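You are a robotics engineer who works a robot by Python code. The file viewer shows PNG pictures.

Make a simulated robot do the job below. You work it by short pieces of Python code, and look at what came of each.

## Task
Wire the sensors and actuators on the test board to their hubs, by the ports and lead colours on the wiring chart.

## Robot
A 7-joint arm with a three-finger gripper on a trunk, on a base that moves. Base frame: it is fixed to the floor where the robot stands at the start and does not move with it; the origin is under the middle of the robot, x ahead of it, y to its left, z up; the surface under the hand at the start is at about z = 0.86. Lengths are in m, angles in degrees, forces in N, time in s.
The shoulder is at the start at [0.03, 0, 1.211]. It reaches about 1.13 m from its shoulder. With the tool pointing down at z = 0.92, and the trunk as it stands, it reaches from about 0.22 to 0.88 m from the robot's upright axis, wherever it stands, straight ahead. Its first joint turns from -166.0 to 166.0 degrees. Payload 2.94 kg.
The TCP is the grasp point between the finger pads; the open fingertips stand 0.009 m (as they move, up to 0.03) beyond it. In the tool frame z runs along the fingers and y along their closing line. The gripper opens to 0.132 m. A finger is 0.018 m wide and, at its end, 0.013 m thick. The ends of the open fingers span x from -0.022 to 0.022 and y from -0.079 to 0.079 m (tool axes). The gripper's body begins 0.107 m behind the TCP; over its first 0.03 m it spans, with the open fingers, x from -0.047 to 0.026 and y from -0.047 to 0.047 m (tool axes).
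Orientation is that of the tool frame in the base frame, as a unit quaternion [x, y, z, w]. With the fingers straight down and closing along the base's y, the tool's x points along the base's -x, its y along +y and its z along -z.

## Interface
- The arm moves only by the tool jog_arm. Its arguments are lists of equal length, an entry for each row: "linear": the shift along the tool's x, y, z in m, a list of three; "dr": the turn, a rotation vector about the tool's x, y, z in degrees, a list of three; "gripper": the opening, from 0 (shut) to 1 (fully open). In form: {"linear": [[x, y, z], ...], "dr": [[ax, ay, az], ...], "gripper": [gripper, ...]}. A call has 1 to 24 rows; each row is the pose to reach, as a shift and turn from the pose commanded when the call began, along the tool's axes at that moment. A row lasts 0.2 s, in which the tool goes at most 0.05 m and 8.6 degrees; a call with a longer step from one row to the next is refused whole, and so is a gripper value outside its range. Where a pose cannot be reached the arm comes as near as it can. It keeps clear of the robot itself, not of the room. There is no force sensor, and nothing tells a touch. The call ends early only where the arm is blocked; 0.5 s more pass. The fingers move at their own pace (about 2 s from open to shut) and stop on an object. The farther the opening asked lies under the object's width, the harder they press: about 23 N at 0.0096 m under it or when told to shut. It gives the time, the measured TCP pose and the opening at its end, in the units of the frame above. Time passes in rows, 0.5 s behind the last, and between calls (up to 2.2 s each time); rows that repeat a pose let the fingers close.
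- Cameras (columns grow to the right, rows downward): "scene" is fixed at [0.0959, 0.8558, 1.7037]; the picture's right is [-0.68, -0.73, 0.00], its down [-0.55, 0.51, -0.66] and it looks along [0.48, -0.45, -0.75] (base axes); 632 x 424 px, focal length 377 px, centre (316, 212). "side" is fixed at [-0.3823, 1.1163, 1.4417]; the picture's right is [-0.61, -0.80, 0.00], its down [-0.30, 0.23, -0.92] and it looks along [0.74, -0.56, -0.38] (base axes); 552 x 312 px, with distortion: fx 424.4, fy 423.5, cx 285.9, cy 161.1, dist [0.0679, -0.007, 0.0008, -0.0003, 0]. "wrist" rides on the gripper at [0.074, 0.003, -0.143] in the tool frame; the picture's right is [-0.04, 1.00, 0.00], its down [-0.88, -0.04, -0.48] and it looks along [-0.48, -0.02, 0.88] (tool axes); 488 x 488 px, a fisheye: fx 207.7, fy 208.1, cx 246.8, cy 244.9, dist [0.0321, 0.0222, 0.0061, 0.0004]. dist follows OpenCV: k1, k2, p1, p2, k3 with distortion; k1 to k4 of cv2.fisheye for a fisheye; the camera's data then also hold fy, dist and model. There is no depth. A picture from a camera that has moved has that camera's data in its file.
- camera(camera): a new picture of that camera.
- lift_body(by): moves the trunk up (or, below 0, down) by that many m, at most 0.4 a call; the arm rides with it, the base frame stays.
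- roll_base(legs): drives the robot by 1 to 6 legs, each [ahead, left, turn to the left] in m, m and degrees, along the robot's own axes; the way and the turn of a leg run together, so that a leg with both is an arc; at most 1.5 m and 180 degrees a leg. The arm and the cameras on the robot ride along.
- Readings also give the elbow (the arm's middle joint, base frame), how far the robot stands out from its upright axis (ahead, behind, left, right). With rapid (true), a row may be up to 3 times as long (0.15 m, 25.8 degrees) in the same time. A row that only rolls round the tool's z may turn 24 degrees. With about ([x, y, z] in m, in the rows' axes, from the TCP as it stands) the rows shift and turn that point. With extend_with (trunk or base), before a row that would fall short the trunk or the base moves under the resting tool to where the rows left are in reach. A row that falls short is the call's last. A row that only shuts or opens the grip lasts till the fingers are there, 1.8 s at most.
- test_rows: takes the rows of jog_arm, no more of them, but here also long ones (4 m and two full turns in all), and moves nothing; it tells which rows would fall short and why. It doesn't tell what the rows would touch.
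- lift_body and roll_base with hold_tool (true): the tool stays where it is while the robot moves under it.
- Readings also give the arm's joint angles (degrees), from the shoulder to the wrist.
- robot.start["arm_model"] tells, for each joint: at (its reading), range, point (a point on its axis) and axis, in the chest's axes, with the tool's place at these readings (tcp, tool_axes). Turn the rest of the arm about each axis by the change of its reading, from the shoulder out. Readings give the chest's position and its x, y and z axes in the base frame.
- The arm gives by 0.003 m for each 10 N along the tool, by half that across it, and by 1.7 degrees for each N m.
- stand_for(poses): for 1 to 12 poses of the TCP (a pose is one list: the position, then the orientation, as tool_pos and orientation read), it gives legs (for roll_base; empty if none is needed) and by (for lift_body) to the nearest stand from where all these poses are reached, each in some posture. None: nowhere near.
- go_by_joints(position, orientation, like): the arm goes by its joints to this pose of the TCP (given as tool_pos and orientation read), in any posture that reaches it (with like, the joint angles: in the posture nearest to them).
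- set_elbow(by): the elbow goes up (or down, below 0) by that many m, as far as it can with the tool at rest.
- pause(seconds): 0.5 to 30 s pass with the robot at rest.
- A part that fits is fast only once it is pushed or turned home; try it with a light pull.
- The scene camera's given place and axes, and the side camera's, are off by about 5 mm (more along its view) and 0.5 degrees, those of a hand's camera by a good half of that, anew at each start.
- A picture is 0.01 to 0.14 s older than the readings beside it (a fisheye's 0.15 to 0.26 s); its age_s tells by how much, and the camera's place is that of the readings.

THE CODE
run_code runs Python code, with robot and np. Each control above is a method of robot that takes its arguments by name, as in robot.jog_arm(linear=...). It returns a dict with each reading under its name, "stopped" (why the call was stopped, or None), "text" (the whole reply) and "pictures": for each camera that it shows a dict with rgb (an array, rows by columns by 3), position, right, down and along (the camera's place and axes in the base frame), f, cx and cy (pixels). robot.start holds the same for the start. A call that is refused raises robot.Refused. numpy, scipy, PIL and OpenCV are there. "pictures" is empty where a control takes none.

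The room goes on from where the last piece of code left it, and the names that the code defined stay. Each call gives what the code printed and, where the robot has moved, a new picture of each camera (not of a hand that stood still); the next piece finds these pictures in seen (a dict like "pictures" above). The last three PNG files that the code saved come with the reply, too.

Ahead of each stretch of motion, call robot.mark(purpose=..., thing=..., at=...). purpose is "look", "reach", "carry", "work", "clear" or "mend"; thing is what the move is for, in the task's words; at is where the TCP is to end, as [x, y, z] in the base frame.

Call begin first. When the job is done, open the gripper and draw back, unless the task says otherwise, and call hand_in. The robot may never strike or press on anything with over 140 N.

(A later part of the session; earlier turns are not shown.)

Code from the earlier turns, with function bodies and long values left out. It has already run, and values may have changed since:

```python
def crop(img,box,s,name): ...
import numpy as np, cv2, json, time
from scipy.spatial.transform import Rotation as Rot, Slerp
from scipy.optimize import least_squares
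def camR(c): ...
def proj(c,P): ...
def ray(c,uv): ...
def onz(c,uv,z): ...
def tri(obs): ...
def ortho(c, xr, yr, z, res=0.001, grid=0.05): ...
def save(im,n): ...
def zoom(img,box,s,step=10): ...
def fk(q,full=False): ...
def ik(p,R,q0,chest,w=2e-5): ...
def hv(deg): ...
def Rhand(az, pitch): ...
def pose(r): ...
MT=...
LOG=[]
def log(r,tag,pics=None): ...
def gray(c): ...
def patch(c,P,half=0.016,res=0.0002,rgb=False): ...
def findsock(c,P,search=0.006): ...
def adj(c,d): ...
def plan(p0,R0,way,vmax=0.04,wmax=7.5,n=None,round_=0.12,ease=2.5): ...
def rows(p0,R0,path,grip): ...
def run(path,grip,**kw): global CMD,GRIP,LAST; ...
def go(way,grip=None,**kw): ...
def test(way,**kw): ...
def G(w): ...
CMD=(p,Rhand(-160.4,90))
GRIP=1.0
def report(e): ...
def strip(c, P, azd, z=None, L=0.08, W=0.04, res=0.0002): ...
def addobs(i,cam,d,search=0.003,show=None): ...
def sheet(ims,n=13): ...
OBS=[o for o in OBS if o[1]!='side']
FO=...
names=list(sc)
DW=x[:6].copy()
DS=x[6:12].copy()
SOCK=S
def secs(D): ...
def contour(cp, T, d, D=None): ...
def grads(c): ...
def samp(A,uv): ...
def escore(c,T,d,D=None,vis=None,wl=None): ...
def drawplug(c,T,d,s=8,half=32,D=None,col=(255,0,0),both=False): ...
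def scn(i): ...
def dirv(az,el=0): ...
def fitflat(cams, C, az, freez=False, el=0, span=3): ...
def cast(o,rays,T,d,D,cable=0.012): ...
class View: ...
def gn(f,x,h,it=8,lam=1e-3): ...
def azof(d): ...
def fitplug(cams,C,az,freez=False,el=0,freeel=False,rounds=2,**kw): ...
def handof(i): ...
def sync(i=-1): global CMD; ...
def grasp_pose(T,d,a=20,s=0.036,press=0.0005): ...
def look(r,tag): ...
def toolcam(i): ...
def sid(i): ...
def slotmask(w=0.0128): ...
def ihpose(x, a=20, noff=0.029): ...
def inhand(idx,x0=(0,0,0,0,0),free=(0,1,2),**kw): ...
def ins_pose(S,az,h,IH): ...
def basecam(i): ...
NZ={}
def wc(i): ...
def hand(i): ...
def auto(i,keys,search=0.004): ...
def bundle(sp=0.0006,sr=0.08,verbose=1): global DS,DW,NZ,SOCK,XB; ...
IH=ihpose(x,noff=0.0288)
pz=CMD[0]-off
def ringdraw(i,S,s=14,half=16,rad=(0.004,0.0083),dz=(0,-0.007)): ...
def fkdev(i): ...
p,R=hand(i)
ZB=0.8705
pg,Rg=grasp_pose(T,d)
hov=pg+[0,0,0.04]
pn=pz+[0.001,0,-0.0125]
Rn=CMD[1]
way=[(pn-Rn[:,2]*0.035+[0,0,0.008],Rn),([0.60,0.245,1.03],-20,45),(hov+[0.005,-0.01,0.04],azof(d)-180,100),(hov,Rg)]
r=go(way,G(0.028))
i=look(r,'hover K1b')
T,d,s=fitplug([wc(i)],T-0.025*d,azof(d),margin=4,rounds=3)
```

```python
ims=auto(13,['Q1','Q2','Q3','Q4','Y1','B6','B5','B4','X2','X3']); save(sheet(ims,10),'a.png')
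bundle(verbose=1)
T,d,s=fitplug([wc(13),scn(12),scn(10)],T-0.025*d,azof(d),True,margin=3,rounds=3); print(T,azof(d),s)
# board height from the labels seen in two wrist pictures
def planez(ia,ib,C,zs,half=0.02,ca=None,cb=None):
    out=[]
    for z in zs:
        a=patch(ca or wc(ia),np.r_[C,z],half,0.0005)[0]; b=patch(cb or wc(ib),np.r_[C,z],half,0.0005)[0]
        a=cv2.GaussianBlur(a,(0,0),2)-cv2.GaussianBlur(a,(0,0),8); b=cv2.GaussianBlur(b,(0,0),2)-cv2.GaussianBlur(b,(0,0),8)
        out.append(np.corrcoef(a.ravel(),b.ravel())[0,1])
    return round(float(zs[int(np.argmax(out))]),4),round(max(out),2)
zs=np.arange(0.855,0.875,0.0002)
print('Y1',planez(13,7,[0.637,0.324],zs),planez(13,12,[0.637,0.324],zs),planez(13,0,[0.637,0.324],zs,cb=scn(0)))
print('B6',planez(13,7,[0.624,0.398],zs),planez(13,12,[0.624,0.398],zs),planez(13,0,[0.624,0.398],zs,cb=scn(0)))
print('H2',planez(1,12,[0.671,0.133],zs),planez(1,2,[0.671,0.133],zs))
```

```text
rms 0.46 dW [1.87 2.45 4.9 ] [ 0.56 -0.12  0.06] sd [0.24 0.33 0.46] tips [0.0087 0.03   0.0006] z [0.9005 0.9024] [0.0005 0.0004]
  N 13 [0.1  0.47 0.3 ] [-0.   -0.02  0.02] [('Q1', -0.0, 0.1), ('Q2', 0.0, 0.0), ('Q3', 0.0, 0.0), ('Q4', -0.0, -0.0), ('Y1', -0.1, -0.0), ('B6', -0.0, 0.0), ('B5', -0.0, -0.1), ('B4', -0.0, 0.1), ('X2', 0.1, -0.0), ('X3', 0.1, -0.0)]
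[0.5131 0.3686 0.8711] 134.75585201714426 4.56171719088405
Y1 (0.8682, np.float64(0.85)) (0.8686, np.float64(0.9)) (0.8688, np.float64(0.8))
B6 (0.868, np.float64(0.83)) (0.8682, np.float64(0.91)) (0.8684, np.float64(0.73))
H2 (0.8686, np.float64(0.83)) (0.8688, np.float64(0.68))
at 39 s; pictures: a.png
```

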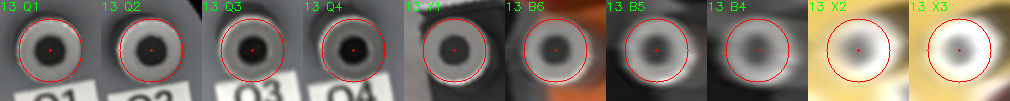

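```python
ZB=0.8752; ZP=0.8670
def reseat(c,C,z):
    return onz(c,proj(c,C),z)
T,d,s=fitplug([wc(13)],reseat(wc(13),T-0.025*d,ZB),azof(d),margin=4,rounds=3); print(T,azof(d),s)
print(fitplug([scn(12)],T-0.025*d,azof(d),margin=3))
def to_cmd(i,p,R):
    # command that brings the real hand to (p,R), from the offset seen in picture i
    ph,Rh=hand(i); pc,Rc=LOG[i]['cmd']
    return p-(ph-pc),R
def pick(i,T,d,thing,press=0.0008,s=0.035,a=20):
    pg,Rg=grasp_pose(T,d,a=a,s=s,press=press); pg,Rg=to_cmd(i,pg,Rg)
    robot.mark(purpose='reach',thing=thing,at=pg.tolist())
    path=plan(*CMD,[(pg+[0,0,0.016],Rg),(pg,Rg)],vmax=0.014,ease=2)
    r=run(path+[path[-1]],[GRIP]*len(path)+[0.0])
    return r
r=pick(13,T,d,'black lead, free plug')
i=look(r,'K1b closed'); fkdev(i)
NOFF=0.0275
x,s=inhand([i],[1,0,0,0,0],noff=NOFF); print(x,s); IH=ihpose(x,noff=NOFF)
auto(i,['Q1','Q2','Q3','Q4','Y1','B6','B5']); bundle(verbose=1)
p,R=hand(i); print('low corner z',(p+R@[0.022,0,0.03])[2],'tip z',(p+R@IH[0])[2])
save(drawplug(toolcam(i),*IH,10,30,both=True),'a.png')
```

```text
[0.5151 0.3663 0.8752] 135.09958105014545 4.988844467483046
(array([0.514 , 0.3658, 0.8752]), array([-0.7495,  0.662 ,  0.    ]), 3.7312655483284387)
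#14 K1b closed t=41.6 [0.5409 0.3385 0.9014] w 0.0125 J [-8.3, 29.4, 20.4, 106.5, 35.0, 34.9, -138.0] stop None
   read-cmd [-3.  -2.3 -0.2] cam-cmd [-2.3 -0.1  0.9] rot [-0.19 -0.13  0.12]
   fk-cmd [-6.7 -5.9  5.4] [ 0.26  0.02 -0.03] chest tilt [0.0037 0.0033]
[ 2.1821 -0.1262 -0.1734  0.      0.    ] 4.830505757977387
rms 0.55 dW [1.8  2.75 4.56] [ 0.48 -0.14  0.04] sd [0.23 0.32 0.4 ] tips [0.0085 0.03   0.0006] z [0.9006 0.9025] [0.0005 0.0004]
  N 14 [-0.89  0.06 -0.65] [-0.08 -0.05  0.04] [('Q1', -0.1, 0.1), ('Q2', 0.4, -0.5), ('Q3', -0.1, 0.1), ('Q4', -0.2, 0.1), ('Y1', 0.0, 0.1), ('B6', 0.0, -0.0), ('B5', 0.1, 0.0)]
low corner z 0.8665374568047733 tip z 0.8747908199721244
at 42 s; pictures: scene, wrist, side, a.png
```

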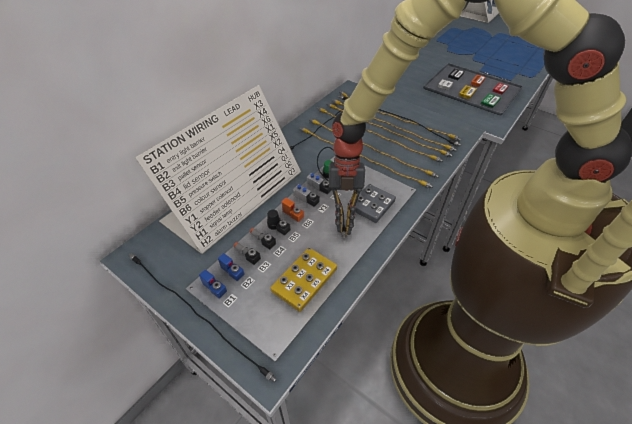

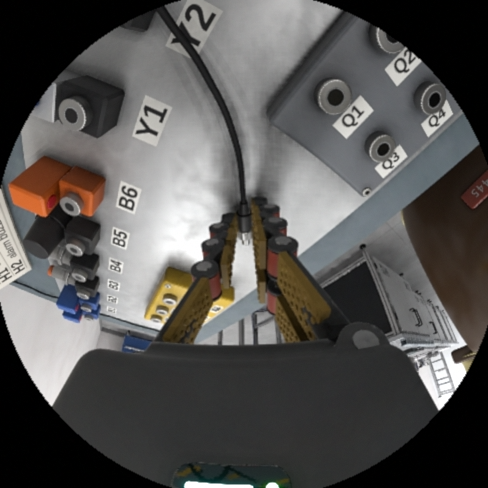

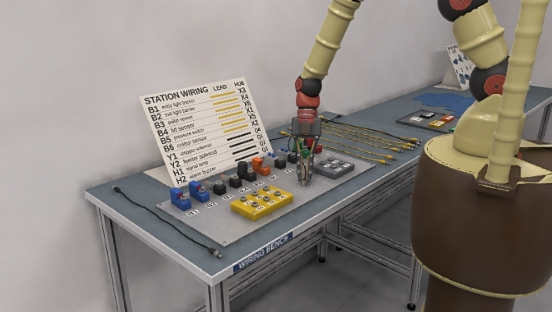

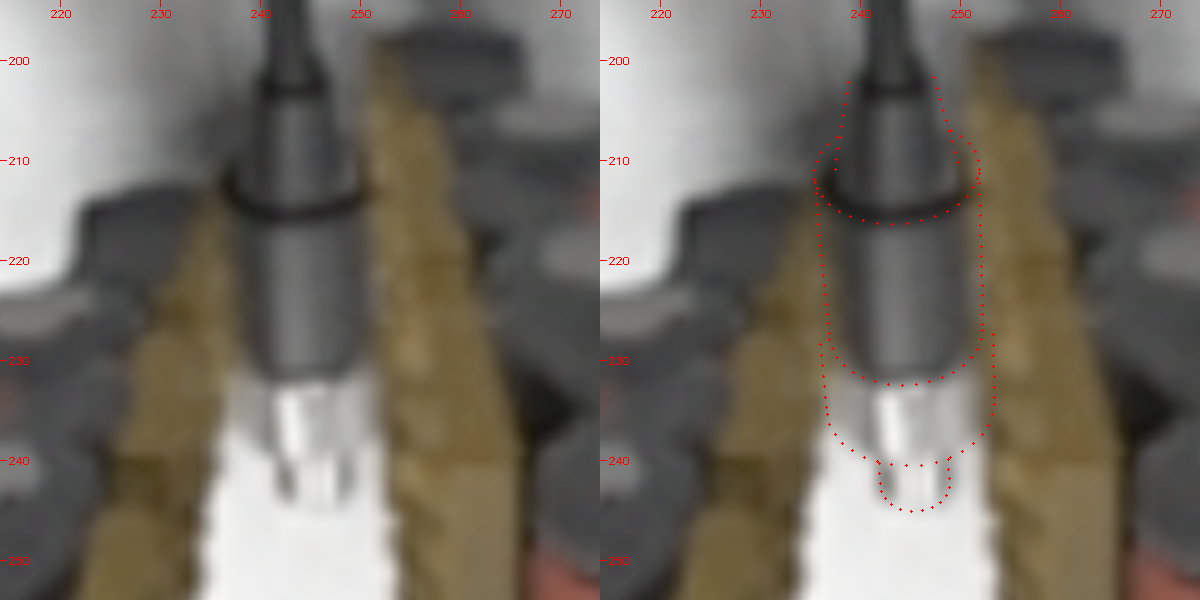

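```python
OBS[:]=[o for o in OBS if not(o[0]==14 and o[2]=='Q2')]; bundle(verbose=0)
BIAS=np.array([-0.0018,-0.0008,0.0])   # real hand minus command
ph,Rh=ins_pose(SOCK['Q2'],-35,0.014,IH); ph=ph-BIAS
p0=CMD[0].copy()
way=[(p0+[0.003,-0.003,0.05],-45,108),([0.55,0.27,1.11],-40,68),([0.545,0.16,1.09],-35,28),(ph+[-0.003,-0.01,0.045],Rh),(ph,Rh)]
print(test(way),len(plan(*CMD,way,vmax=0.035)))
robot.mark(purpose='carry',thing='black lead to Q2',at=ph.tolist())
r=go(way,0.0,vmax=0.035,n=22,ease=3)
i=look(r,'K1b over Q2'); fkdev(i)
save(drawplug(toolcam(i),*IH,10,30,both=True),'a.png')
```

```text
every row is in reach 19
#15 K1b over Q2 t=46.3 [0.5616 0.2055 0.9522] w 0.0125 J [-38.0, 26.0, 42.3, 110.0, -86.8, 70.2, -1.7] stop None
   read-cmd [-1.2 -3.3 -0.7] cam-cmd [-0.9  0.9 -0.5] rot [-0.06  0.07  0.04]
   fk-cmd [-5.5 -6.5  2.3] [0.17 0.23 0.4 ] chest tilt [0.0027 0.0041]
at 46 s; pictures: scene, wrist, side, a.png
```

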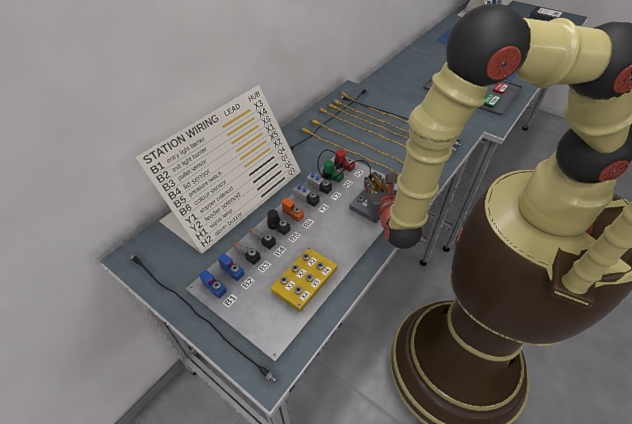

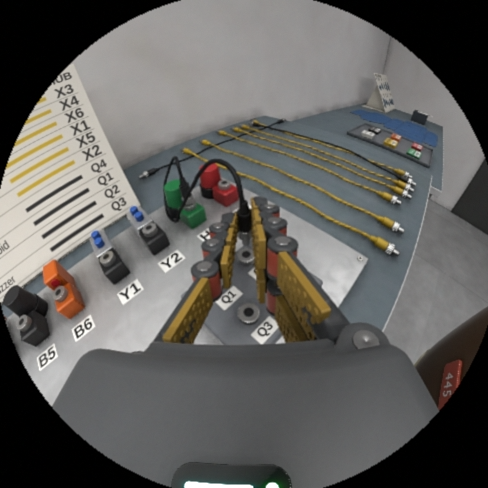

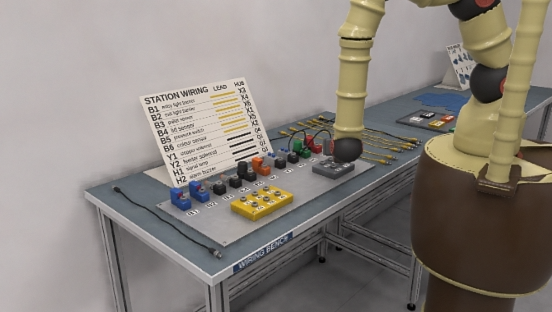

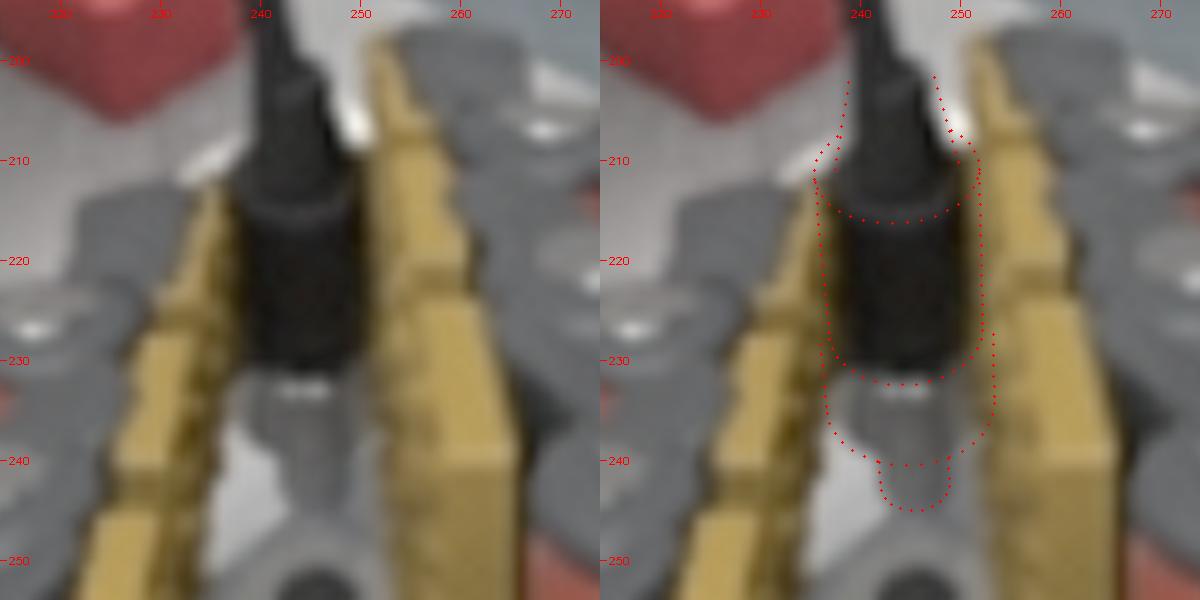

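```python
def offs(i,k):
    p,R=hand(i); o=p+R@IH[0]-SOCK[k]; print('tip - %s (mm)'%k,(o*1e3).round(2),'axis',(R@IH[1]).round(3)); return o
ims=auto(15,['Q2','Q3','Y1','Y2','H2','B6','B5']); save(sheet(ims,7),'a.png')
t0=time.time(); bundle(verbose=1); print(time.time()-t0)
off=offs(15,'Q2')
```

```text
rms 0.52 dW [1.92 2.41 4.74] [ 0.56 -0.11  0.06] sd [0.22 0.29 0.38] tips [0.0087 0.0302 0.0006] z [0.9003 0.9024] [0.0004 0.0004]
  N 15 [ 0.41 -1.73 -1.36] [ 0.    0.06 -0.02] [('Q2', 0.0, -0.1), ('Q3', 0.0, -0.1), ('Y1', 0.0, -0.0), ('Y2', 0.0, 0.0), ('H2', 0.1, 0.1), ('B6', -0.1, 0.0), ('B5', -0.2, 0.0)]
1.7880849838256836
tip - Q2 (mm) [ 0.88 -1.03 15.98] axis [ 0.002 -0.    -1.   ]
at 46 s; pictures: a.png
```

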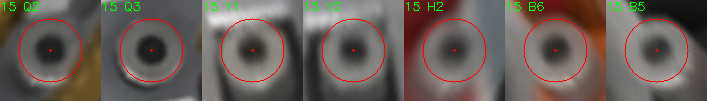

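```python
def insert(off,thing,depth=0.0195):
    global PZ
    PZ=CMD[0]-off; R=CMD[1]
    robot.mark(purpose='work',thing=thing,at=(PZ-[0,0,0.0115]).tolist())
    hs=[max(off[2]-0.004,0.006),0.004,0.001,-0.002,-0.0055,-0.009,-0.013,-0.017,-depth]
    return run([(PZ+[0,0,h],R) for h in hs],0.0)
r=insert(off,'black lead into Q2')
i=look(r,'K1b home Q2'); fkdev(i)
auto(i,['Q3','Y1','Y2','H2','B6','B5']); bundle(verbose=1); offs(i,'Q2')
save(ringdraw(i,SOCK['Q2'],9,24).transpose(0,1,2),'a.png')
```

```text
#16 K1b home Q2 t=48.4 [0.5603 0.2092 0.9229] w 0.0124 J [-38.4, 30.8, 43.8, 106.1, -87.2, 70.9, 0.8] stop None
   read-cmd [-1.6 -0.6  5.5] cam-cmd [-0.8 -0.1  4.7] rot [-0.07  0.93  0.15]
   fk-cmd [-4.4 -4.8  5.9] [0.11 1.05 0.37] chest tilt [0.0007 0.0037]
rms 0.67 dW [1.87 2.49 4.71] [ 0.55 -0.12  0.07] sd [0.21 0.28 0.37] tips [0.0087 0.0301 0.0006] z [0.9004 0.9025] [0.0004 0.0004]
  N 16 [-0.15  0.58  0.26] [ 0.02 -0.05 -0.02] [('Q3', -0.1, 0.0), ('Y1', 0.2, 0.3), ('Y2', 0.0, 0.1), ('H2', 0.0, -0.4), ('B6', 0.2, 0.6), ('B5', -0.3, -1.3)]
tip - Q2 (mm) [ -0.06   1.22 -16.23] axis [ 0.014 -0.009 -1.   ]
at 48 s; pictures: scene, wrist, side, a.png
```

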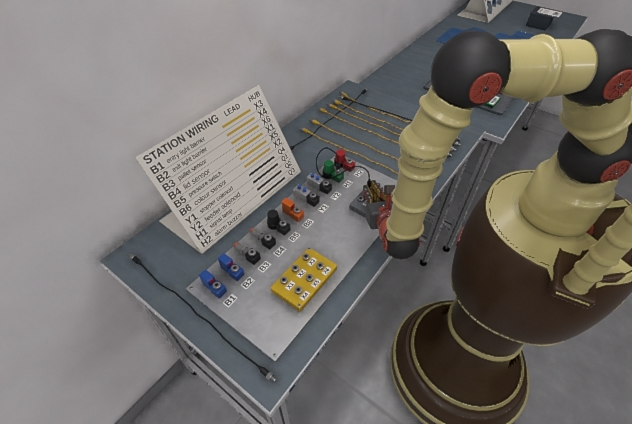

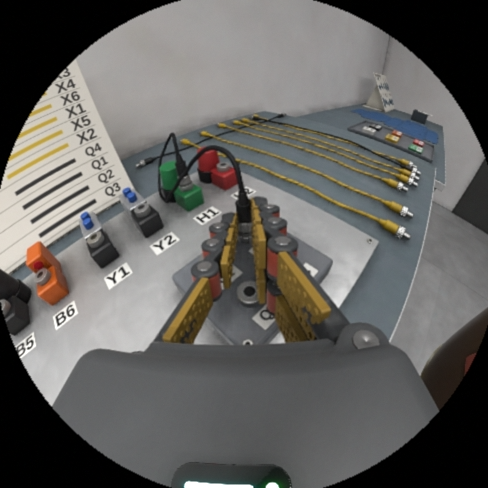

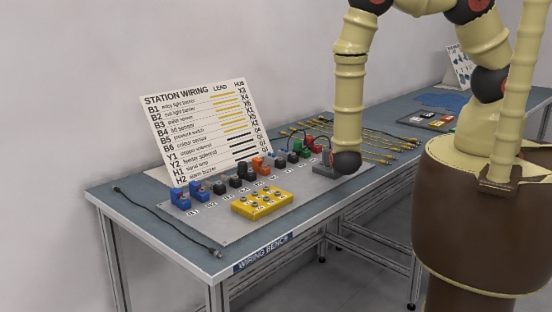

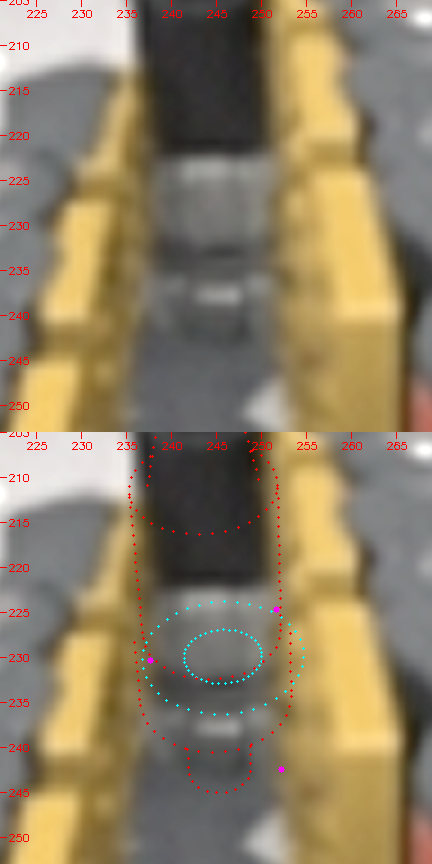

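```python
OBS[:]=[o for o in OBS if not(o[0]==16 and o[2] in('B5','B6'))]; bundle(verbose=1)
def gam(im,k=170.,g=0.8): return (255*np.clip(im/k,0,1)**g).astype(np.uint8)
save(np.hstack([gam(zoom(LOG[j]['pics']['wrist']['rgb'],(222,180,270,265),9,5)) for j in (11,15,16)]),'a.png')
for fr in ((0,1,2),(0,1,2,3)):
    x,s=inhand([16],[-9,0,0,0,0],free=fr,noff=NOFF); print(x,s)
    p,R=hand(16); T,d=ihpose(x,noff=NOFF); print((p+R@T-SOCK['Q2'])*1e3,R@d)
save(np.hstack([zoom(LOG[j]['pics']['scene']['rgb'],(345,165,400,220),10) for j in (15,16)]),'b.png')
```

```text
rms 0.53 dW [1.86 2.57 4.69] [ 0.53 -0.13  0.07] sd [0.21 0.28 0.37] tips [0.0086 0.0301 0.0006] z [0.9004 0.9025] [0.0004 0.0004]
  N 16 [-0.16  0.66  0.3 ] [-0.02 -0.06  0.04] [('Q3', -0.1, 0.0), ('Y1', 0.1, 0.2), ('Y2', 0.0, 0.0), ('H2', 0.1, -0.3)]
[-7.6126  0.521   2.6108  0.      0.    ] 5.014117329042009
[-1.2077 -0.2548 -6.4219] [-0.0135 -0.0496 -0.9987]
[-7.7922  0.4246  2.2988 -0.4703  0.    ] 5.071537450490586
[-1.2383  0.0595 -6.2516] [-0.017  -0.0405 -0.999 ]
at 48 s; pictures: a.png, b.png
```

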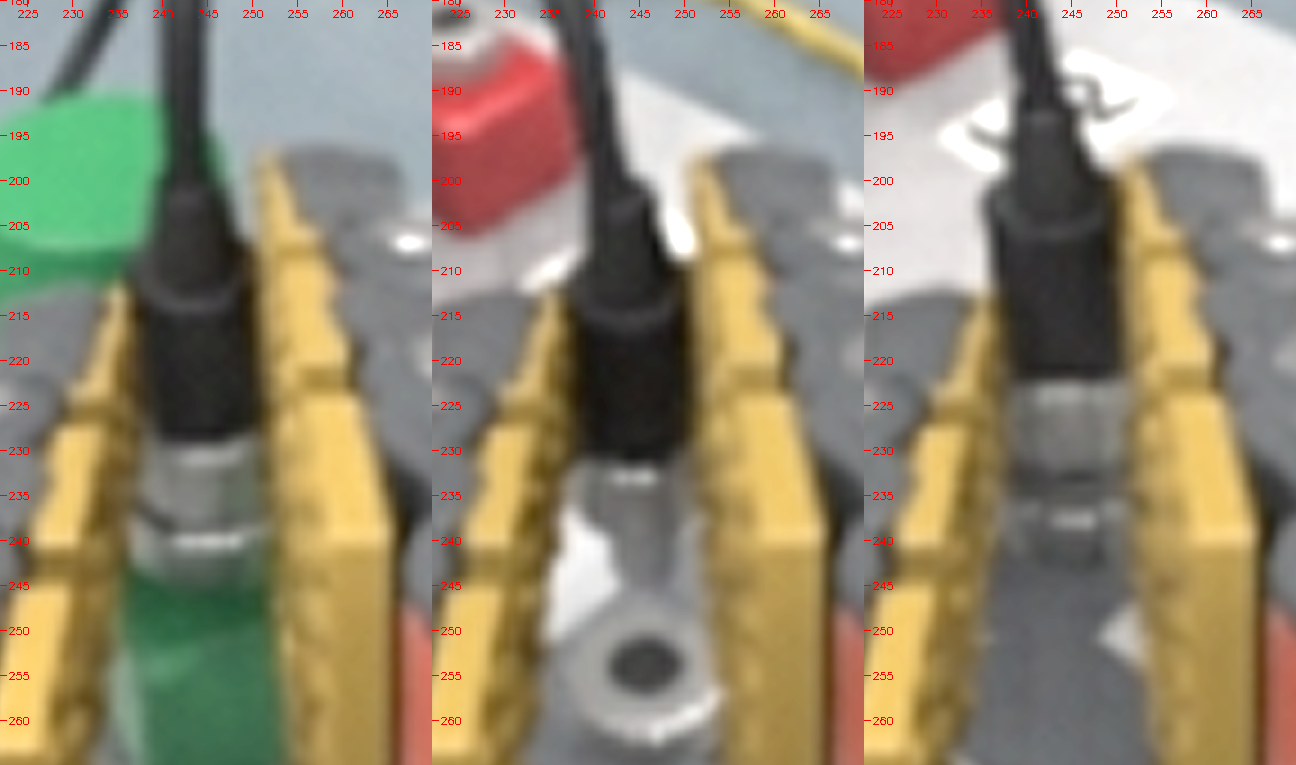

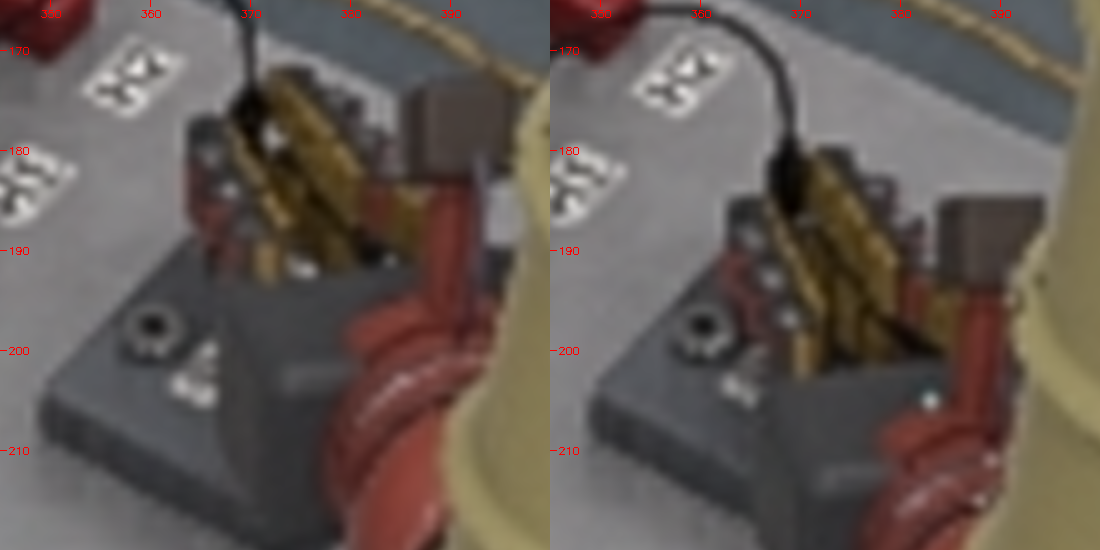

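```python
IH2=ihpose([6.5,0,0,0,0],noff=0.0245)
R=CMD[1]; b15=hand(15)[0]-LOG[15]['cmd'][0]; print(b15)
pact=hand(16)[0]
ptar=SOCK['Q2']-[0,0,0.0064]-R@IH2[0]-b15+R[:,1]*0.0005
print(pact-b15-CMD[0],ptar-CMD[0])
robot.mark(purpose='mend',thing='black lead in Q2, grip anew',at=ptar.tolist())
prel=CMD[0]+[0,0,0.0035]
r=run([(prel,R),(prel,R),(prel+[0,0,0.005],R),(np.r_[(prel[:2]+ptar[:2])/2,ptar[2]-0.002],R),(ptar,R)],[0,G(0.022),G(0.022),G(0.022),G(0.022)])
i=look(r,'Q2 regrip open'); fkdev(i)
auto(i,['Q3','Y1','Y2','H2']); bundle(verbose=1)
IH=IH2; offs(i,'Q2')
save(ringdraw(i,SOCK['Q2']+[0,0,0.0],8,34).reshape(2,544,544,3).transpose(1,0,2,3).reshape(544,1088,3),'a.png')
```

```text
[-0.0009 -0.0018  0.0017]
[-0.0005  0.0016  0.0028] [ 0.0024 -0.0019  0.0174]
#17 Q2 regrip open t=50.4 [0.5624 0.2066 0.9351] w 0.0216 J [-37.8, 28.2, 43.4, 108.1, -87.5, 70.0, -0.2] stop None
   read-cmd [-1.9 -1.3  0.3] cam-cmd [-0.5 -0.3  0.7] rot [-0.06 -0.    0.06]
   fk-cmd [-6.1 -6.4  1.8] [0.16 0.1  0.41] chest tilt [0.0026 0.0041]
rms 0.65 dW [1.87 2.48 4.72] [ 0.56 -0.11  0.07] sd [0.21 0.28 0.36] tips [0.0086 0.0301 0.0006] z [0.9004 0.9025] [0.0004 0.0004]
  N 17 [-0.1  -0.28  1.36] [0.05 0.07 0.02] [('Q3', 0.1, -0.0), ('Y1', 0.1, -0.2), ('Y2', 0.1, -0.1), ('H2', -1.1, 0.6)]
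tip - Q2 (mm) [ 0.56  0.25 -8.49] axis [-0.001 -0.001 -1.   ]
at 50 s; pictures: scene, wrist, side, a.png
```

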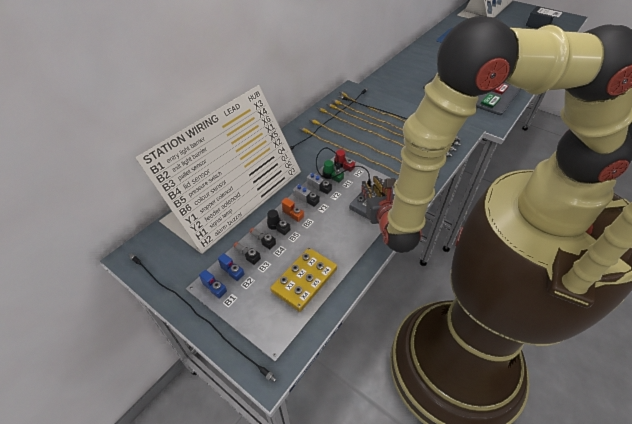

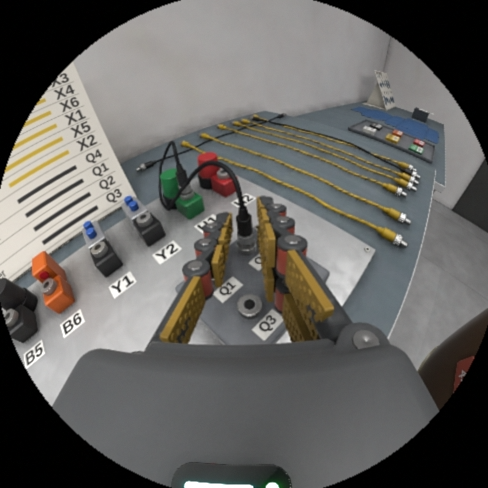

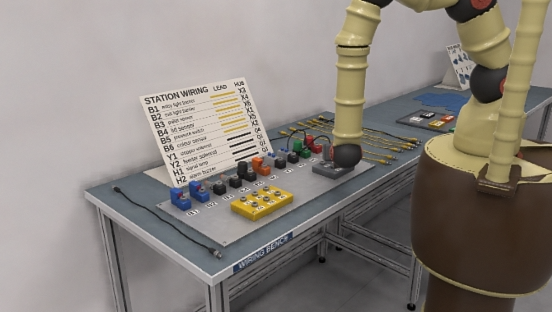

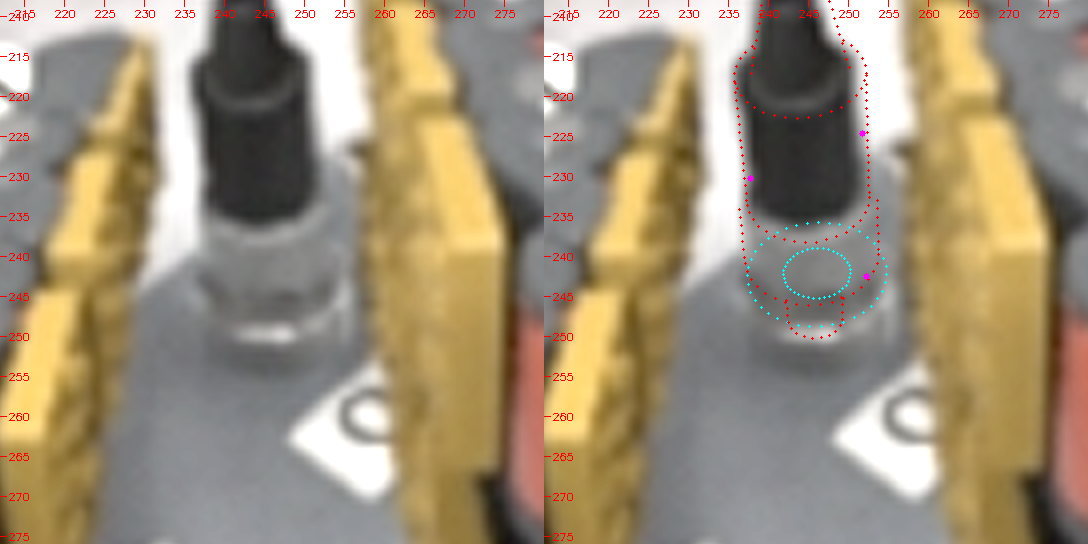

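```python
OBS[:]=[o for o in OBS if not(o[0]==17 and o[2]=='H2')]; bundle(verbose=1); offs(17,'Q2')
R=CMD[1]; p1=CMD[0]+[0,0,0.0032]
r=run([(p1,R),(p1,R)],[G(0.022),0.0])
i=look(r,'Q2 regripped'); fkdev(i)
r=run([(p1-[0,0,h],R) for h in (0.002,0.004,0.006,0.008,0.010,0.0115)],0.0)
i=look(r,'Q2 pushed'); fkdev(i)
save(np.hstack([gam(zoom(LOG[j]['pics']['wrist']['rgb'],(222,190,270,265),9,5)) for j in (17,i-1,i)]),'a.png')
```

```text
rms 0.53 dW [1.82 2.56 4.76] [ 0.53 -0.13  0.08] sd [0.21 0.28 0.36] tips [0.0087 0.0301 0.0006] z [0.9003 0.9024] [0.0004 0.0004]
  N 17 [-0.12 -0.27  0.73] [-0.01 -0.02  0.01] [('Q3', -0.1, -0.1), ('Y1', 0.1, 0.0), ('Y2', 0.0, 0.0)]
tip - Q2 (mm) [ 0.11  0.22 -7.86] axis [-0.001 -0.002 -1.   ]
#18 Q2 regripped t=51.5 [0.5624 0.2071 0.9378] w 0.0128 J [-37.8, 27.8, 43.2, 108.4, -87.3, 70.1, -0.6] stop None
   read-cmd [-1.9 -0.8 -0.2] cam-cmd [-0.3 -1.1  1. ] rot [0.03 0.05 0.01]
   fk-cmd [-6.  -6.4  2.3] [0.08 0.18 0.36] chest tilt [0.0025 0.004 ]
#19 Q2 pushed t=53.1 [0.5616 0.2073 0.9336] w 0.0125 J [-38.0, 29.4, 43.5, 107.1, -87.2, 71.1, 0.0] stop None
   read-cmd [-2.7 -0.6  7.1] cam-cmd [-2.3 -1.2  6.5] rot [-0.1   1.2   0.04]
   fk-cmd [-5.  -5.3  7.4] [-0.04  1.21  0.36] chest tilt [0.0006 0.0033]
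at 53 s; pictures: scene, wrist, side, a.png
```

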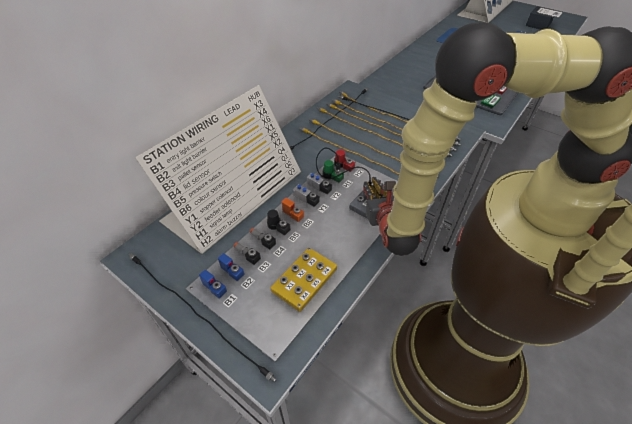

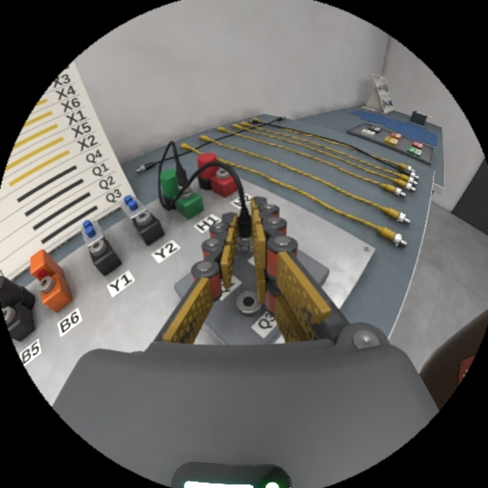

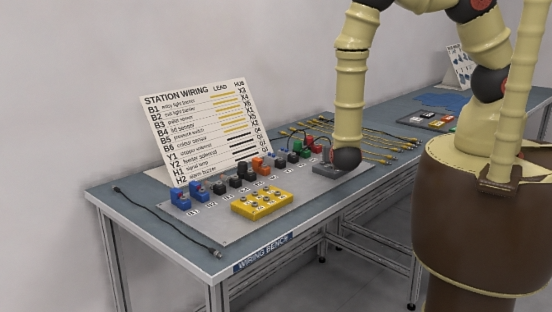

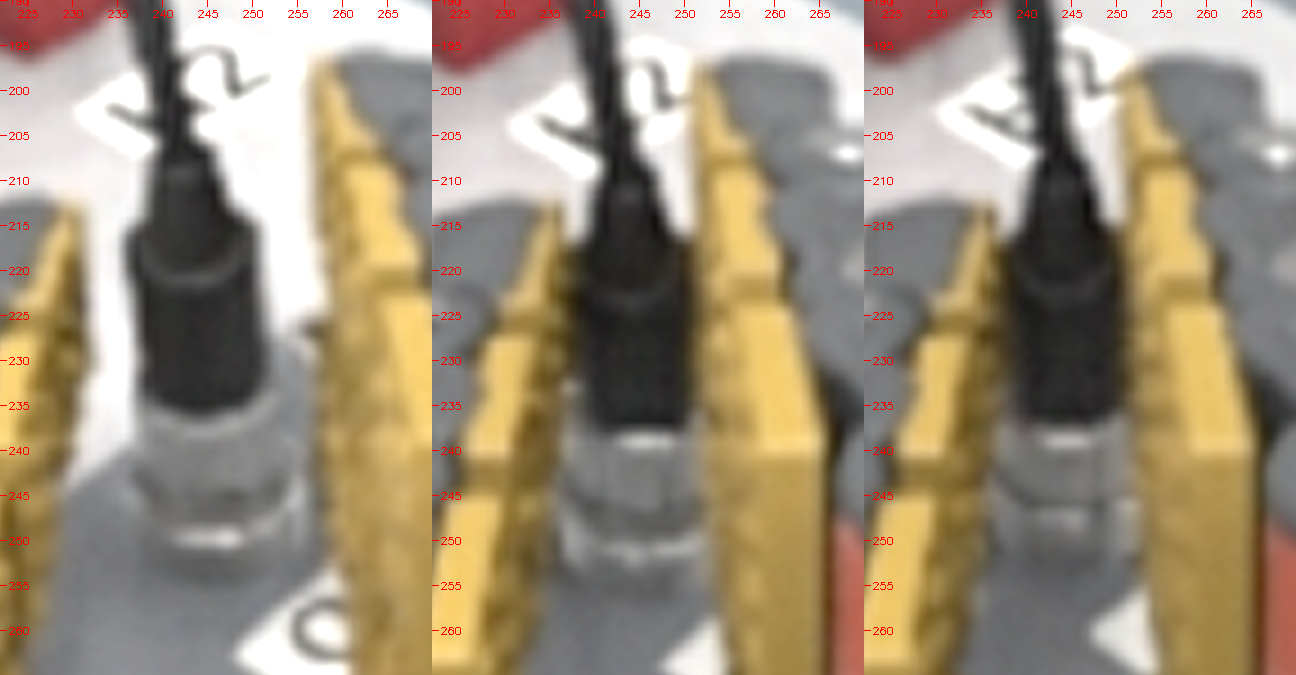

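```python
lib9=r'''
UAZ=9.95; U=hv(UAZ); V=hv(UAZ+90)
def handmask(w):
    m=adj(MT,DW); M=np.ones((488,488),np.uint8); zt=0.03 if w<0.06 else 0.009
    for sg,xr in ((-1,(-.011,.011)),(1,(-.024,.024))):
        P=np.array([[x,sg*y,z] for x in xr for y in (w/2-0.0005,w/2+0.019) for z in (zt+0.001,zt-0.085)])
        cv2.fillConvexPoly(M,cv2.convexHull(np.round(proj(m,P)).astype(np.int32)),0)
        P=np.array([[x,sg*(y+o),z] for x in xr for o in (0,0.02) for y,z in ((w/2,zt-0.075),(0.018,-0.11))])
        cv2.fillConvexPoly(M,cv2.convexHull(np.round(proj(m,P)).astype(np.int32)),0)
    cv2.fillPoly(M,[np.array([(40,420),(80,346),(150,340),(330,338),(345,320),(375,320),(400,350),(445,420),(488,488),(0,488)])],0)
    y,x=np.mgrid[:488,:488]; M[np.hypot(x-246.8,y-244.9)>240]=0
    return M
def lpatch(c,P,hu,hw,res=0.0004,img=None):
    a=np.arange(-round(hu/res),round(hu/res)+1)*res; b=np.arange(-round(hw/res),round(hw/res)+1)*res
    Q=P-a[:,None,None]*U-b[None,:,None]*V; uv=proj(c,Q).astype(np.float32)
    return cv2.remap(gray(c) if img is None else img,uv[...,0],uv[...,1],cv2.INTER_CUBIC if img is None else cv2.INTER_NEAREST)
def lsize(k): return (0.0075,0.012) if k[1] in 'XQ' else (0.011,0.017)
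def lres(c,P):
    u=proj(c,np.array([P,P+U*1e-3,P+V*1e-3])); return np.linalg.svd(u[1:]-u[0])[1].min()
def lmatch(c,k,mask,sr=0.0032,res=0.0004):
    P=LAB[k]; hu,hw=lsize(k); T=LREF[k][0]; n=int(round(sr/res))
    I=lpatch(c,P,hu+n*res,hw+n*res); m=lpatch(c,P,hu,hw,img=mask)
    if m.mean()<0.75 or I.shape!=(T.shape[0]+2*n,T.shape[1]+2*n): return None
    s=max(0.0,(0.6/lres(c,P))**2-(0.6/LREF[k][1])**2)**0.5/0.4
    if s>0.3: T=cv2.GaussianBlur(T,(0,0),s*0.7)
    f=cv2.matchTemplate(I,T,cv2.TM_CCOEFF_NORMED,mask=m.astype(np.float32)); f=np.nan_to_num(f,nan=-1,posinf=-1,neginf=-1)
    i,j=np.unravel_index(f.argmax(),f.shape)
    if not(0<i<2*n and 0<j<2*n): return None
    di=(f[i-1,j]-f[i+1,j])/(2*(f[i-1,j]-2*f[i,j]+f[i+1,j])); dj=(f[i,j-1]-f[i,j+1])/(2*(f[i,j-1]-2*f[i,j]+f[i,j+1]))
    Q=P-(i+di-n)*res*U-(j+dj-n)*res*V
    return Q,float(f[i,j]),m.mean()
def addlabels(i,thr=0.86,learn=True):
    c=wc(i); mask=handmask(LOG[i]['r']['width']); out=[]
    OBS[:]=[o for o in OBS if not(o[0]==i and o[2][0]=='L')]
    for k in LAB:
        u=proj(c,LAB[k]); q=lres(c,LAB[k])
        if not(0<u[0]<488 and 0<u[1]<488) or q<0.27: continue
        m=lmatch(c,k,mask)
        if m is None or m[1]<(thr if LREF[k][2] else 0.72): continue
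        if learn and m[2]==1 and q>1.2*LREF[k][1]:
            if not LREF[k][2]: pass
            LREF[k]=(lpatch(c,m[0],*lsize(k)),q,True)
        if LREF[k][2]: OBS.append((i,'wrist',k,proj(c,m[0]))); out.append((k,round(m[1],2)))
    return out
def PT(k): return LAB[k] if k[0]=='L' else SOCK[k]
def bundle(sp=0.0008,sr=0.08,verbose=1,only=None):
    global DW,DS,SOCK,NZ,LAB
    from scipy.sparse import lil_matrix
    idx=sorted({o[0] for o in OBS if o[1]=='wrist'}); pts=names+list(LAB); npt=len(pts)
    zi=np.array([(2 if k[0]=='L' else 0)+(k[-2] not in 'XQ') for k in pts])
    x0=np.r_[DW,DS,0.009,0.03,0,SOCK['Q1'][2],SOCK['B1'][2],LAB['LQ1'][2],LAB['LB1'][2],np.array([PT(k)[:2] for k in pts]).ravel(),np.concatenate([NZ.get(i,np.zeros(6)) for i in idx])]
    o0=19+2*npt; grp={}
    for o in OBS: grp.setdefault((o[0],o[1]),[]).append(o)
    GI={g:(np.array([pts.index(o[2]) for o in os_]),np.array([o[3] for o in os_])) for g,os_ in grp.items()}
    FP=np.array([p for _,p in FO]); FU=np.array([u for u,_ in FO])
    def P3(x): return np.c_[x[19:o0].reshape(-1,2),x[15:19][zi]]
    def f(x):
        P=P3(x); res=[x[:3]/0.003,np.degrees(x[3:6])/0.3,x[6:9]/0.006,np.degrees(x[9:12])/0.5,[(x[12]-0.009)/0.0007,(x[13]-0.03)/0.001,x[14]/0.001],(x[15:o0]-x0[15:o0])/0.02]
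        N=x[o0:].reshape(-1,6); res.append((N/np.r_[[sp]*3,[np.radians(sr)]*3]).ravel())
        for (i,cam),(ii,uv) in GI.items():
            c=adj(basecam(i),x[:6]+N[idx.index(i)]) if cam=='wrist' else adj(LOG[i]['pics'][cam],x[6:12])
            res.append(((proj(c,P[ii])-uv)/0.15).ravel())
        res.append(((proj(adj(MT,x[:6]),np.c_[FP[:,0],FP[:,1]+np.sign(FP[:,1])*x[14],x[12+FP[:,2].astype(int)]])-FU)/0.6).ravel())
        return np.concatenate(res)
    x=x0.copy()
    for it in range(3):
        r=f(x); J=np.stack([(f(x+np.eye(len(x))[j]*1e-6)-r)/1e-6 for j in range(len(x))],1)
        dx=np.zeros(len(x))
        for k in range(8):
            w=1/(1+((r+J@dx)/2.5)**2) if (k or it) else 1/np.sqrt(1+(r/2.5)**2); H=J.T@(J*w[:,None]); dx=-np.linalg.solve(H,J.T@(w*r))
        x+=dx
        if np.abs(dx).max()<5e-5: break
    sd=np.sqrt(np.diag(np.linalg.inv(H))); P=P3(x)
    SOCK={k:P[j] for j,k in enumerate(names)}; LAB={k:P[len(names)+j] for j,k in enumerate(LAB)}
    NZ.update({i:x[o0+6*j:o0+6*j+6] for j,i in enumerate(idx)}); DW=x[:6].copy(); DS=x[6:12].copy()
    if verbose:
        print('rms %.2f'%np.sqrt(np.mean(f(x)**2)),'dW',(x[:3]*1e3).round(2),np.degrees(x[3:6]).round(2),'sd',(sd[:3]*1e3).round(2),'tips',x[12:15],'z',x[15:19])
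        for i in idx[-verbose:]: showN(i)
def showN(i):
    os_=[o for o in OBS if o[0]==i and o[1]=='wrist']; e=np.array([proj(wc(i),PT(o[2]))-o[3] for o in os_]); n=np.linalg.norm(e,axis=1)
    b=(hand(i)[0]-LOG[i]['cmd'][0])*1e3 if 'cmd' in LOG[i] else np.zeros(3)
    print('  N',i,(NZ[i][:3]*1e3).round(1),np.degrees(NZ[i][3:]).round(2),'hand-cmd',b.round(1),'n',len(os_),'med %.2f'%np.median(n),[(o[2],round(float(v),1)) for o,v in zip(os_,n) if v>0.35])
def locate(i,keys=(),sp=0.0009,sr=0.08,verbose=True,search=0.004):
    ims=auto(i,keys,search) if keys else []
    for rep in range(2):
        addlabels(i,learn=rep>0)
        os_=[o for o in OBS if o[0]==i and o[1]=='wrist']
        if not os_: print('no landmarks'); return ims
        P=np.array([PT(o[2]) for o in os_]); uv=np.array([o[3] for o in os_]); sg=np.r_[[sp]*3,[np.radians(sr)]*3]
        s=least_squares(lambda x:np.r_[x,((proj(adj(basecam(i),DW+x*sg),P)-uv)/0.15).ravel()],np.zeros(6),loss='cauchy' if rep else 'soft_l1',f_scale=2.5) if not rep else least_squares(lambda x:np.r_[x,((proj(adj(basecam(i),DW+x*sg),P)-uv)/0.15).ravel()],NZ[i]/sg,loss='cauchy',f_scale=2.5)
        NZ[i]=s.x*sg
    if verbose: showN(i)
    return ims
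'''
open('lib9.py','w').write(lib9); exec(lib9)
LAB={}; LREF={}
for k in names:
    LAB['L'+k]=np.r_[(SOCK[k]-U*(0.0205 if k[0] in 'XQ' else 0.044))[:2],0.8945 if k[0] in 'XQ' else 0.8685]
for k in LAB: LREF[k]=(lpatch(scn(0),LAB[k],*lsize(k)),lres(scn(0),LAB[k]),False)
for rep in range(2):
    for i in [13,1,2,7,14,15,8,9,10,11,12,16,17,18,19,3,4,0]: o=addlabels(i)
    bundle(verbose=0)
bundle(verbose=20)
save(sheet([cv2.resize(np.clip(LREF[k][0],0,255).astype(np.uint8),(120,78)) for k in LAB],10),'a.png')
```

```text
rms 0.47 dW [1.8  2.58 4.73] [ 0.52 -0.14  0.09] sd [0.2  0.26 0.41] tips [0.0087 0.0301 0.0006] z [0.9003 0.9024 0.8926 0.8685]
  N 0 [0.1 0.7 0. ] [ 0.02 -0.01 -0.05] hand-cmd [0. 0. 0.] n 10 med 0.08 []
  N 1 [ 0.8  0.1 -0.2] [ 0.01  0.05 -0.07] hand-cmd [0. 0. 0.] n 19 med 0.09 []
  N 2 [ 0.2 -0.6  0.2] [-0.02  0.04  0.09] hand-cmd [0. 0. 0.] n 6 med 0.06 []
  N 3 [-0.4  0.2 -0.1] [ 0.    0.03 -0.03] hand-cmd [0.3 0.4 1.9] n 3 med 0.14 []
  N 4 [-0.3 -0.3  0.6] [ 0.01 -0.09  0.05] hand-cmd [-0.6  1.1  0. ] n 3 med 0.13 [('Q1', 0.4)]
  N 7 [ 0.8  0.3 -0.4] [ 0.01 -0.04 -0.02] hand-cmd [-2.6 -1.1 -1. ] n 4 med 0.05 []
  N 8 [-0.2 -0.5 -1. ] [-0.    0.05 -0.02] hand-cmd [-2.  -1.1  0.9] n 3 med 0.03 []
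  N 9 [-0.3 -0.3  0. ] [-0.    0.   -0.04] hand-cmd [-2.1 -0.9  1.7] n 3 med 0.03 []
  N 10 [ 0.7  0.2 -0. ] [ 0.01 -0.   -0.01] hand-cmd [-1.8 -0.8  4.3] n 3 med 0.04 []
  N 11 [ 0.2  0.4 -0.4] [0.02 0.02 0.01] hand-cmd [-0.5 -0.7  4.8] n 3 med 0.04 []
  N 12 [0.  0.6 1.4] [ 0.   -0.06 -0.  ] hand-cmd [-1.2 -0.6 -6.1] n 3 med 0.06 []
  N 13 [0.4 0.4 0.8] [-0.01  0.01  0.01] hand-cmd [-2.3 -1.4  0.6] n 12 med 0.06 []
  N 14 [-0.9 -0.1 -0.5] [-0.05 -0.05  0.02] hand-cmd [-1.7 -1.1  0.4] n 8 med 0.05 []
  N 15 [ 0.6 -2.1 -1.7] [ 0.07  0.07 -0.01] hand-cmd [-1.1 -1.8  1.9] n 7 med 0.08 []
  N 16 [-0.2  0.9  0.3] [-0.05 -0.08  0.05] hand-cmd [-1.5 -0.2  4.4] n 4 med 0.12 []
  N 17 [-0.1 -0.3  0.9] [ 0.   -0.01  0.02] hand-cmd [-0.4 -1.2 -0. ] n 3 med 0.03 []
at 53 s; pictures: a.png
```

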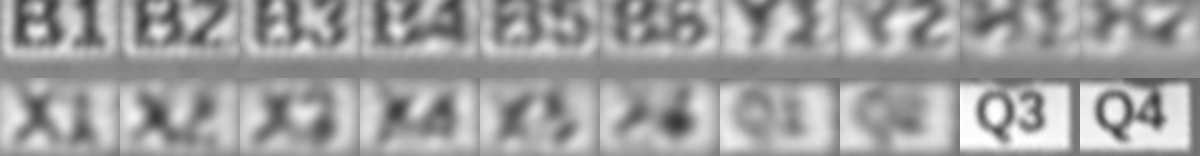

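```python
OBS[:]=[o for o in OBS if o[2][0]!='L']
def lsize(k): return (0.0075,0.0125) if k[1] in 'XQ' else (0.009,0.0148)
for k in names:
    LAB['L'+k]=np.r_[(SOCK[k]-U*(0.019 if k[0] in 'XQ' else 0.0385))[:2],0.893 if k[0] in 'XQ' else 0.8685]
def setref(k,i): LREF[k]=(lpatch(wc(i),LAB[k],*lsize(k)),lres(wc(i),LAB[k]),True)
src={'B1':1,'B2':1,'B3':1,'B4':13,'B5':13,'B6':13,'Y1':13,'Y2':17,'H1':16,'H2':11,'Q1':13,'Q2':13,'Q3':13,'Q4':13,**{'X%d'%j:1 for j in range(1,7)}}
for k,i in src.items(): setref('L'+k,i)
ALL=[13,1,2,7,14,15,8,9,10,11,12,16,17,18,19,3,4,0]
for rep in range(2):
    for i in ALL: o=addlabels(i,learn=False)
    bundle(verbose=0)
bundle(verbose=20)
save(sheet([cv2.resize(np.clip(LREF[k][0],0,255).astype(np.uint8),(120,78)) for k in LAB],10),'a.png')
```

```text
rms 0.49 dW [1.76 2.56 4.73] [ 0.53 -0.15  0.08] sd [0.2  0.25 0.4 ] tips [0.0086 0.0301 0.0006] z [0.9004 0.9024 0.8929 0.8685]
  N 0 [0.2 0.4 0. ] [ 0.01 -0.   -0.06] hand-cmd [0. 0. 0.] n 9 med 0.11 [('LQ2', 0.4)]
  N 1 [ 0.8 -0.  -0.3] [ 0.01  0.06 -0.07] hand-cmd [0. 0. 0.] n 21 med 0.07 []
  N 2 [ 0.2 -0.5  0.1] [-0.02  0.04  0.1 ] hand-cmd [0. 0. 0.] n 6 med 0.07 []
  N 3 [-0.4  0.2 -0.1] [ 0.    0.03 -0.03] hand-cmd [0.3 0.4 1.9] n 3 med 0.14 []
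  N 4 [-0.3 -0.3  0.6] [ 0.01 -0.09  0.05] hand-cmd [-0.7  1.1  0. ] n 3 med 0.12 []
  N 7 [ 0.7  0.3 -0.4] [ 0.01 -0.04 -0.03] hand-cmd [-2.6 -1.  -1. ] n 5 med 0.08 []
  N 8 [-0.1 -0.6 -1.1] [-0.01  0.06 -0.01] hand-cmd [-2.  -1.1  1. ] n 5 med 0.02 []
  N 9 [-0.2 -0.4 -0. ] [-0.01  0.01 -0.03] hand-cmd [-2.1 -0.9  1.9] n 5 med 0.03 []
  N 10 [ 0.7  0.1 -0. ] [-0.    0.01  0.  ] hand-cmd [-1.7 -0.8  4.4] n 5 med 0.04 []
  N 11 [ 0.1  0.4 -0.5] [0.02 0.02 0.01] hand-cmd [-0.4 -0.7  4.9] n 5 med 0.02 []
  N 12 [0.1 0.6 1.4] [-0.02 -0.04  0.01] hand-cmd [-1.1 -0.7 -6. ] n 5 med 0.05 []
  N 13 [0.3 0.5 0.6] [ 0.01 -0.    0.01] hand-cmd [-2.2 -1.4  0.8] n 18 med 0.08 []
  N 14 [-1.  -0.  -0.7] [-0.05 -0.07  0.  ] hand-cmd [-1.6 -1.1  0.6] n 13 med 0.08 []
  N 15 [ 0.6 -2.3 -1.9] [ 0.11  0.06 -0.  ] hand-cmd [-1.1 -1.7  2.1] n 11 med 0.08 []
  N 16 [-0.2  0.8  0. ] [-0.05 -0.07  0.08] hand-cmd [-1.6 -0.1  4.6] n 8 med 0.07 []
  N 17 [-0.1 -0.4  0.7] [ 0.02 -0.    0.02] hand-cmd [-0.5 -1.2  0.2] n 6 med 0.04 []
  N 18 [0.1 0.2 0.3] [ 0.02 -0.02 -0.02] hand-cmd [-1.1 -1.1 -0. ] n 3 med 0.06 []
  N 19 [-0.2  0.3  0.7] [ 0.01 -0.02 -0.02] hand-cmd [-2.2 -0.9  6.1] n 3 med 0.06 []
at 53 s; pictures: a.png
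```

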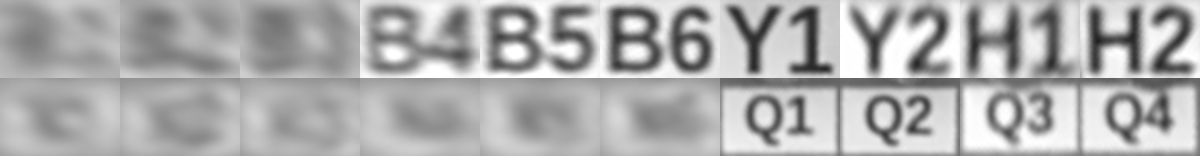

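```python
print(list(LAST['pictures']),[LOG[j]['pics']['wrist'].get('age_s') for j in (7,8,15,16)])
a=seen['wrist']['rgb'].astype(int); print('seen vs log',np.abs(a-LOG[19]['pics']['wrist']['rgb']).mean())
def look(r,tag):
    time.sleep(0.3)
    pics={k:robot.camera(camera=k)['pictures'][k] for k in ('scene','side','wrist')}
    e=log(r,tag,pics); i=len(LOG)-1; e['cmd']=CMD; p,R=pose(r); ph,Rh=handof(i)
    a,B=fk(np.array(r['joint angles'])); A0=Rot.from_euler('z',19.65,degrees=True).as_matrix(); e['fk']=(A0@a+[0.125,0.021,1.21]-CMD[0])*1e3
    print('   read-cmd',((p-CMD[0])*1000).round(1),'cam-cmd',((ph-CMD[0])*1000).round(1),'rot',np.degrees(Rot.from_matrix(CMD[1].T@Rh).as_rotvec()).round(2),'fk',e['fk'].round(1))
    return i
R=CMD[1]; pseat=CMD[0]+[0,0,0.006]
robot.mark(purpose='work',thing='black lead in Q2, light pull',at=pseat.tolist())
r=run([(pseat,R),(pseat+[0,0,0.004],R)],0.0)
i=look(r,'Q2 pull')
print(np.abs(r['pictures']['wrist']['rgb'].astype(int)-LOG[i]['pics']['wrist']['rgb']).mean() if r['pictures'] else None)
locate(i)
save(np.hstack([gam(zoom(LOG[j]['pics']['wrist']['rgb'],(222,205,270,265),8,5)) for j in (19,i)]),'a.png')
```

```text
[] [0.162, 0.173, 0.167, 0.191]
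seen vs log 7.215939375615874
#20 Q2 pull t=53.9 [0.5611 0.2065 0.9331] w 0.0125 J [-37.7, 27.9, 43.4, 108.3, -87.5, 69.5, -0.3] stop None
   read-cmd [-3.2 -1.4 -3.4] cam-cmd [-2.3 -0.8 -3.7] rot [ 0.02 -0.56  0.03] fk [-6.7 -6.9 -0.3]
None
  N 20 [-0.4 -0.6  1.1] [-0.08 -0.    0.08] hand-cmd [-1.4 -1.5 -3.8] n 3 med 0.20 []
at 54 s; pictures: scene, wrist, side, a.png
```

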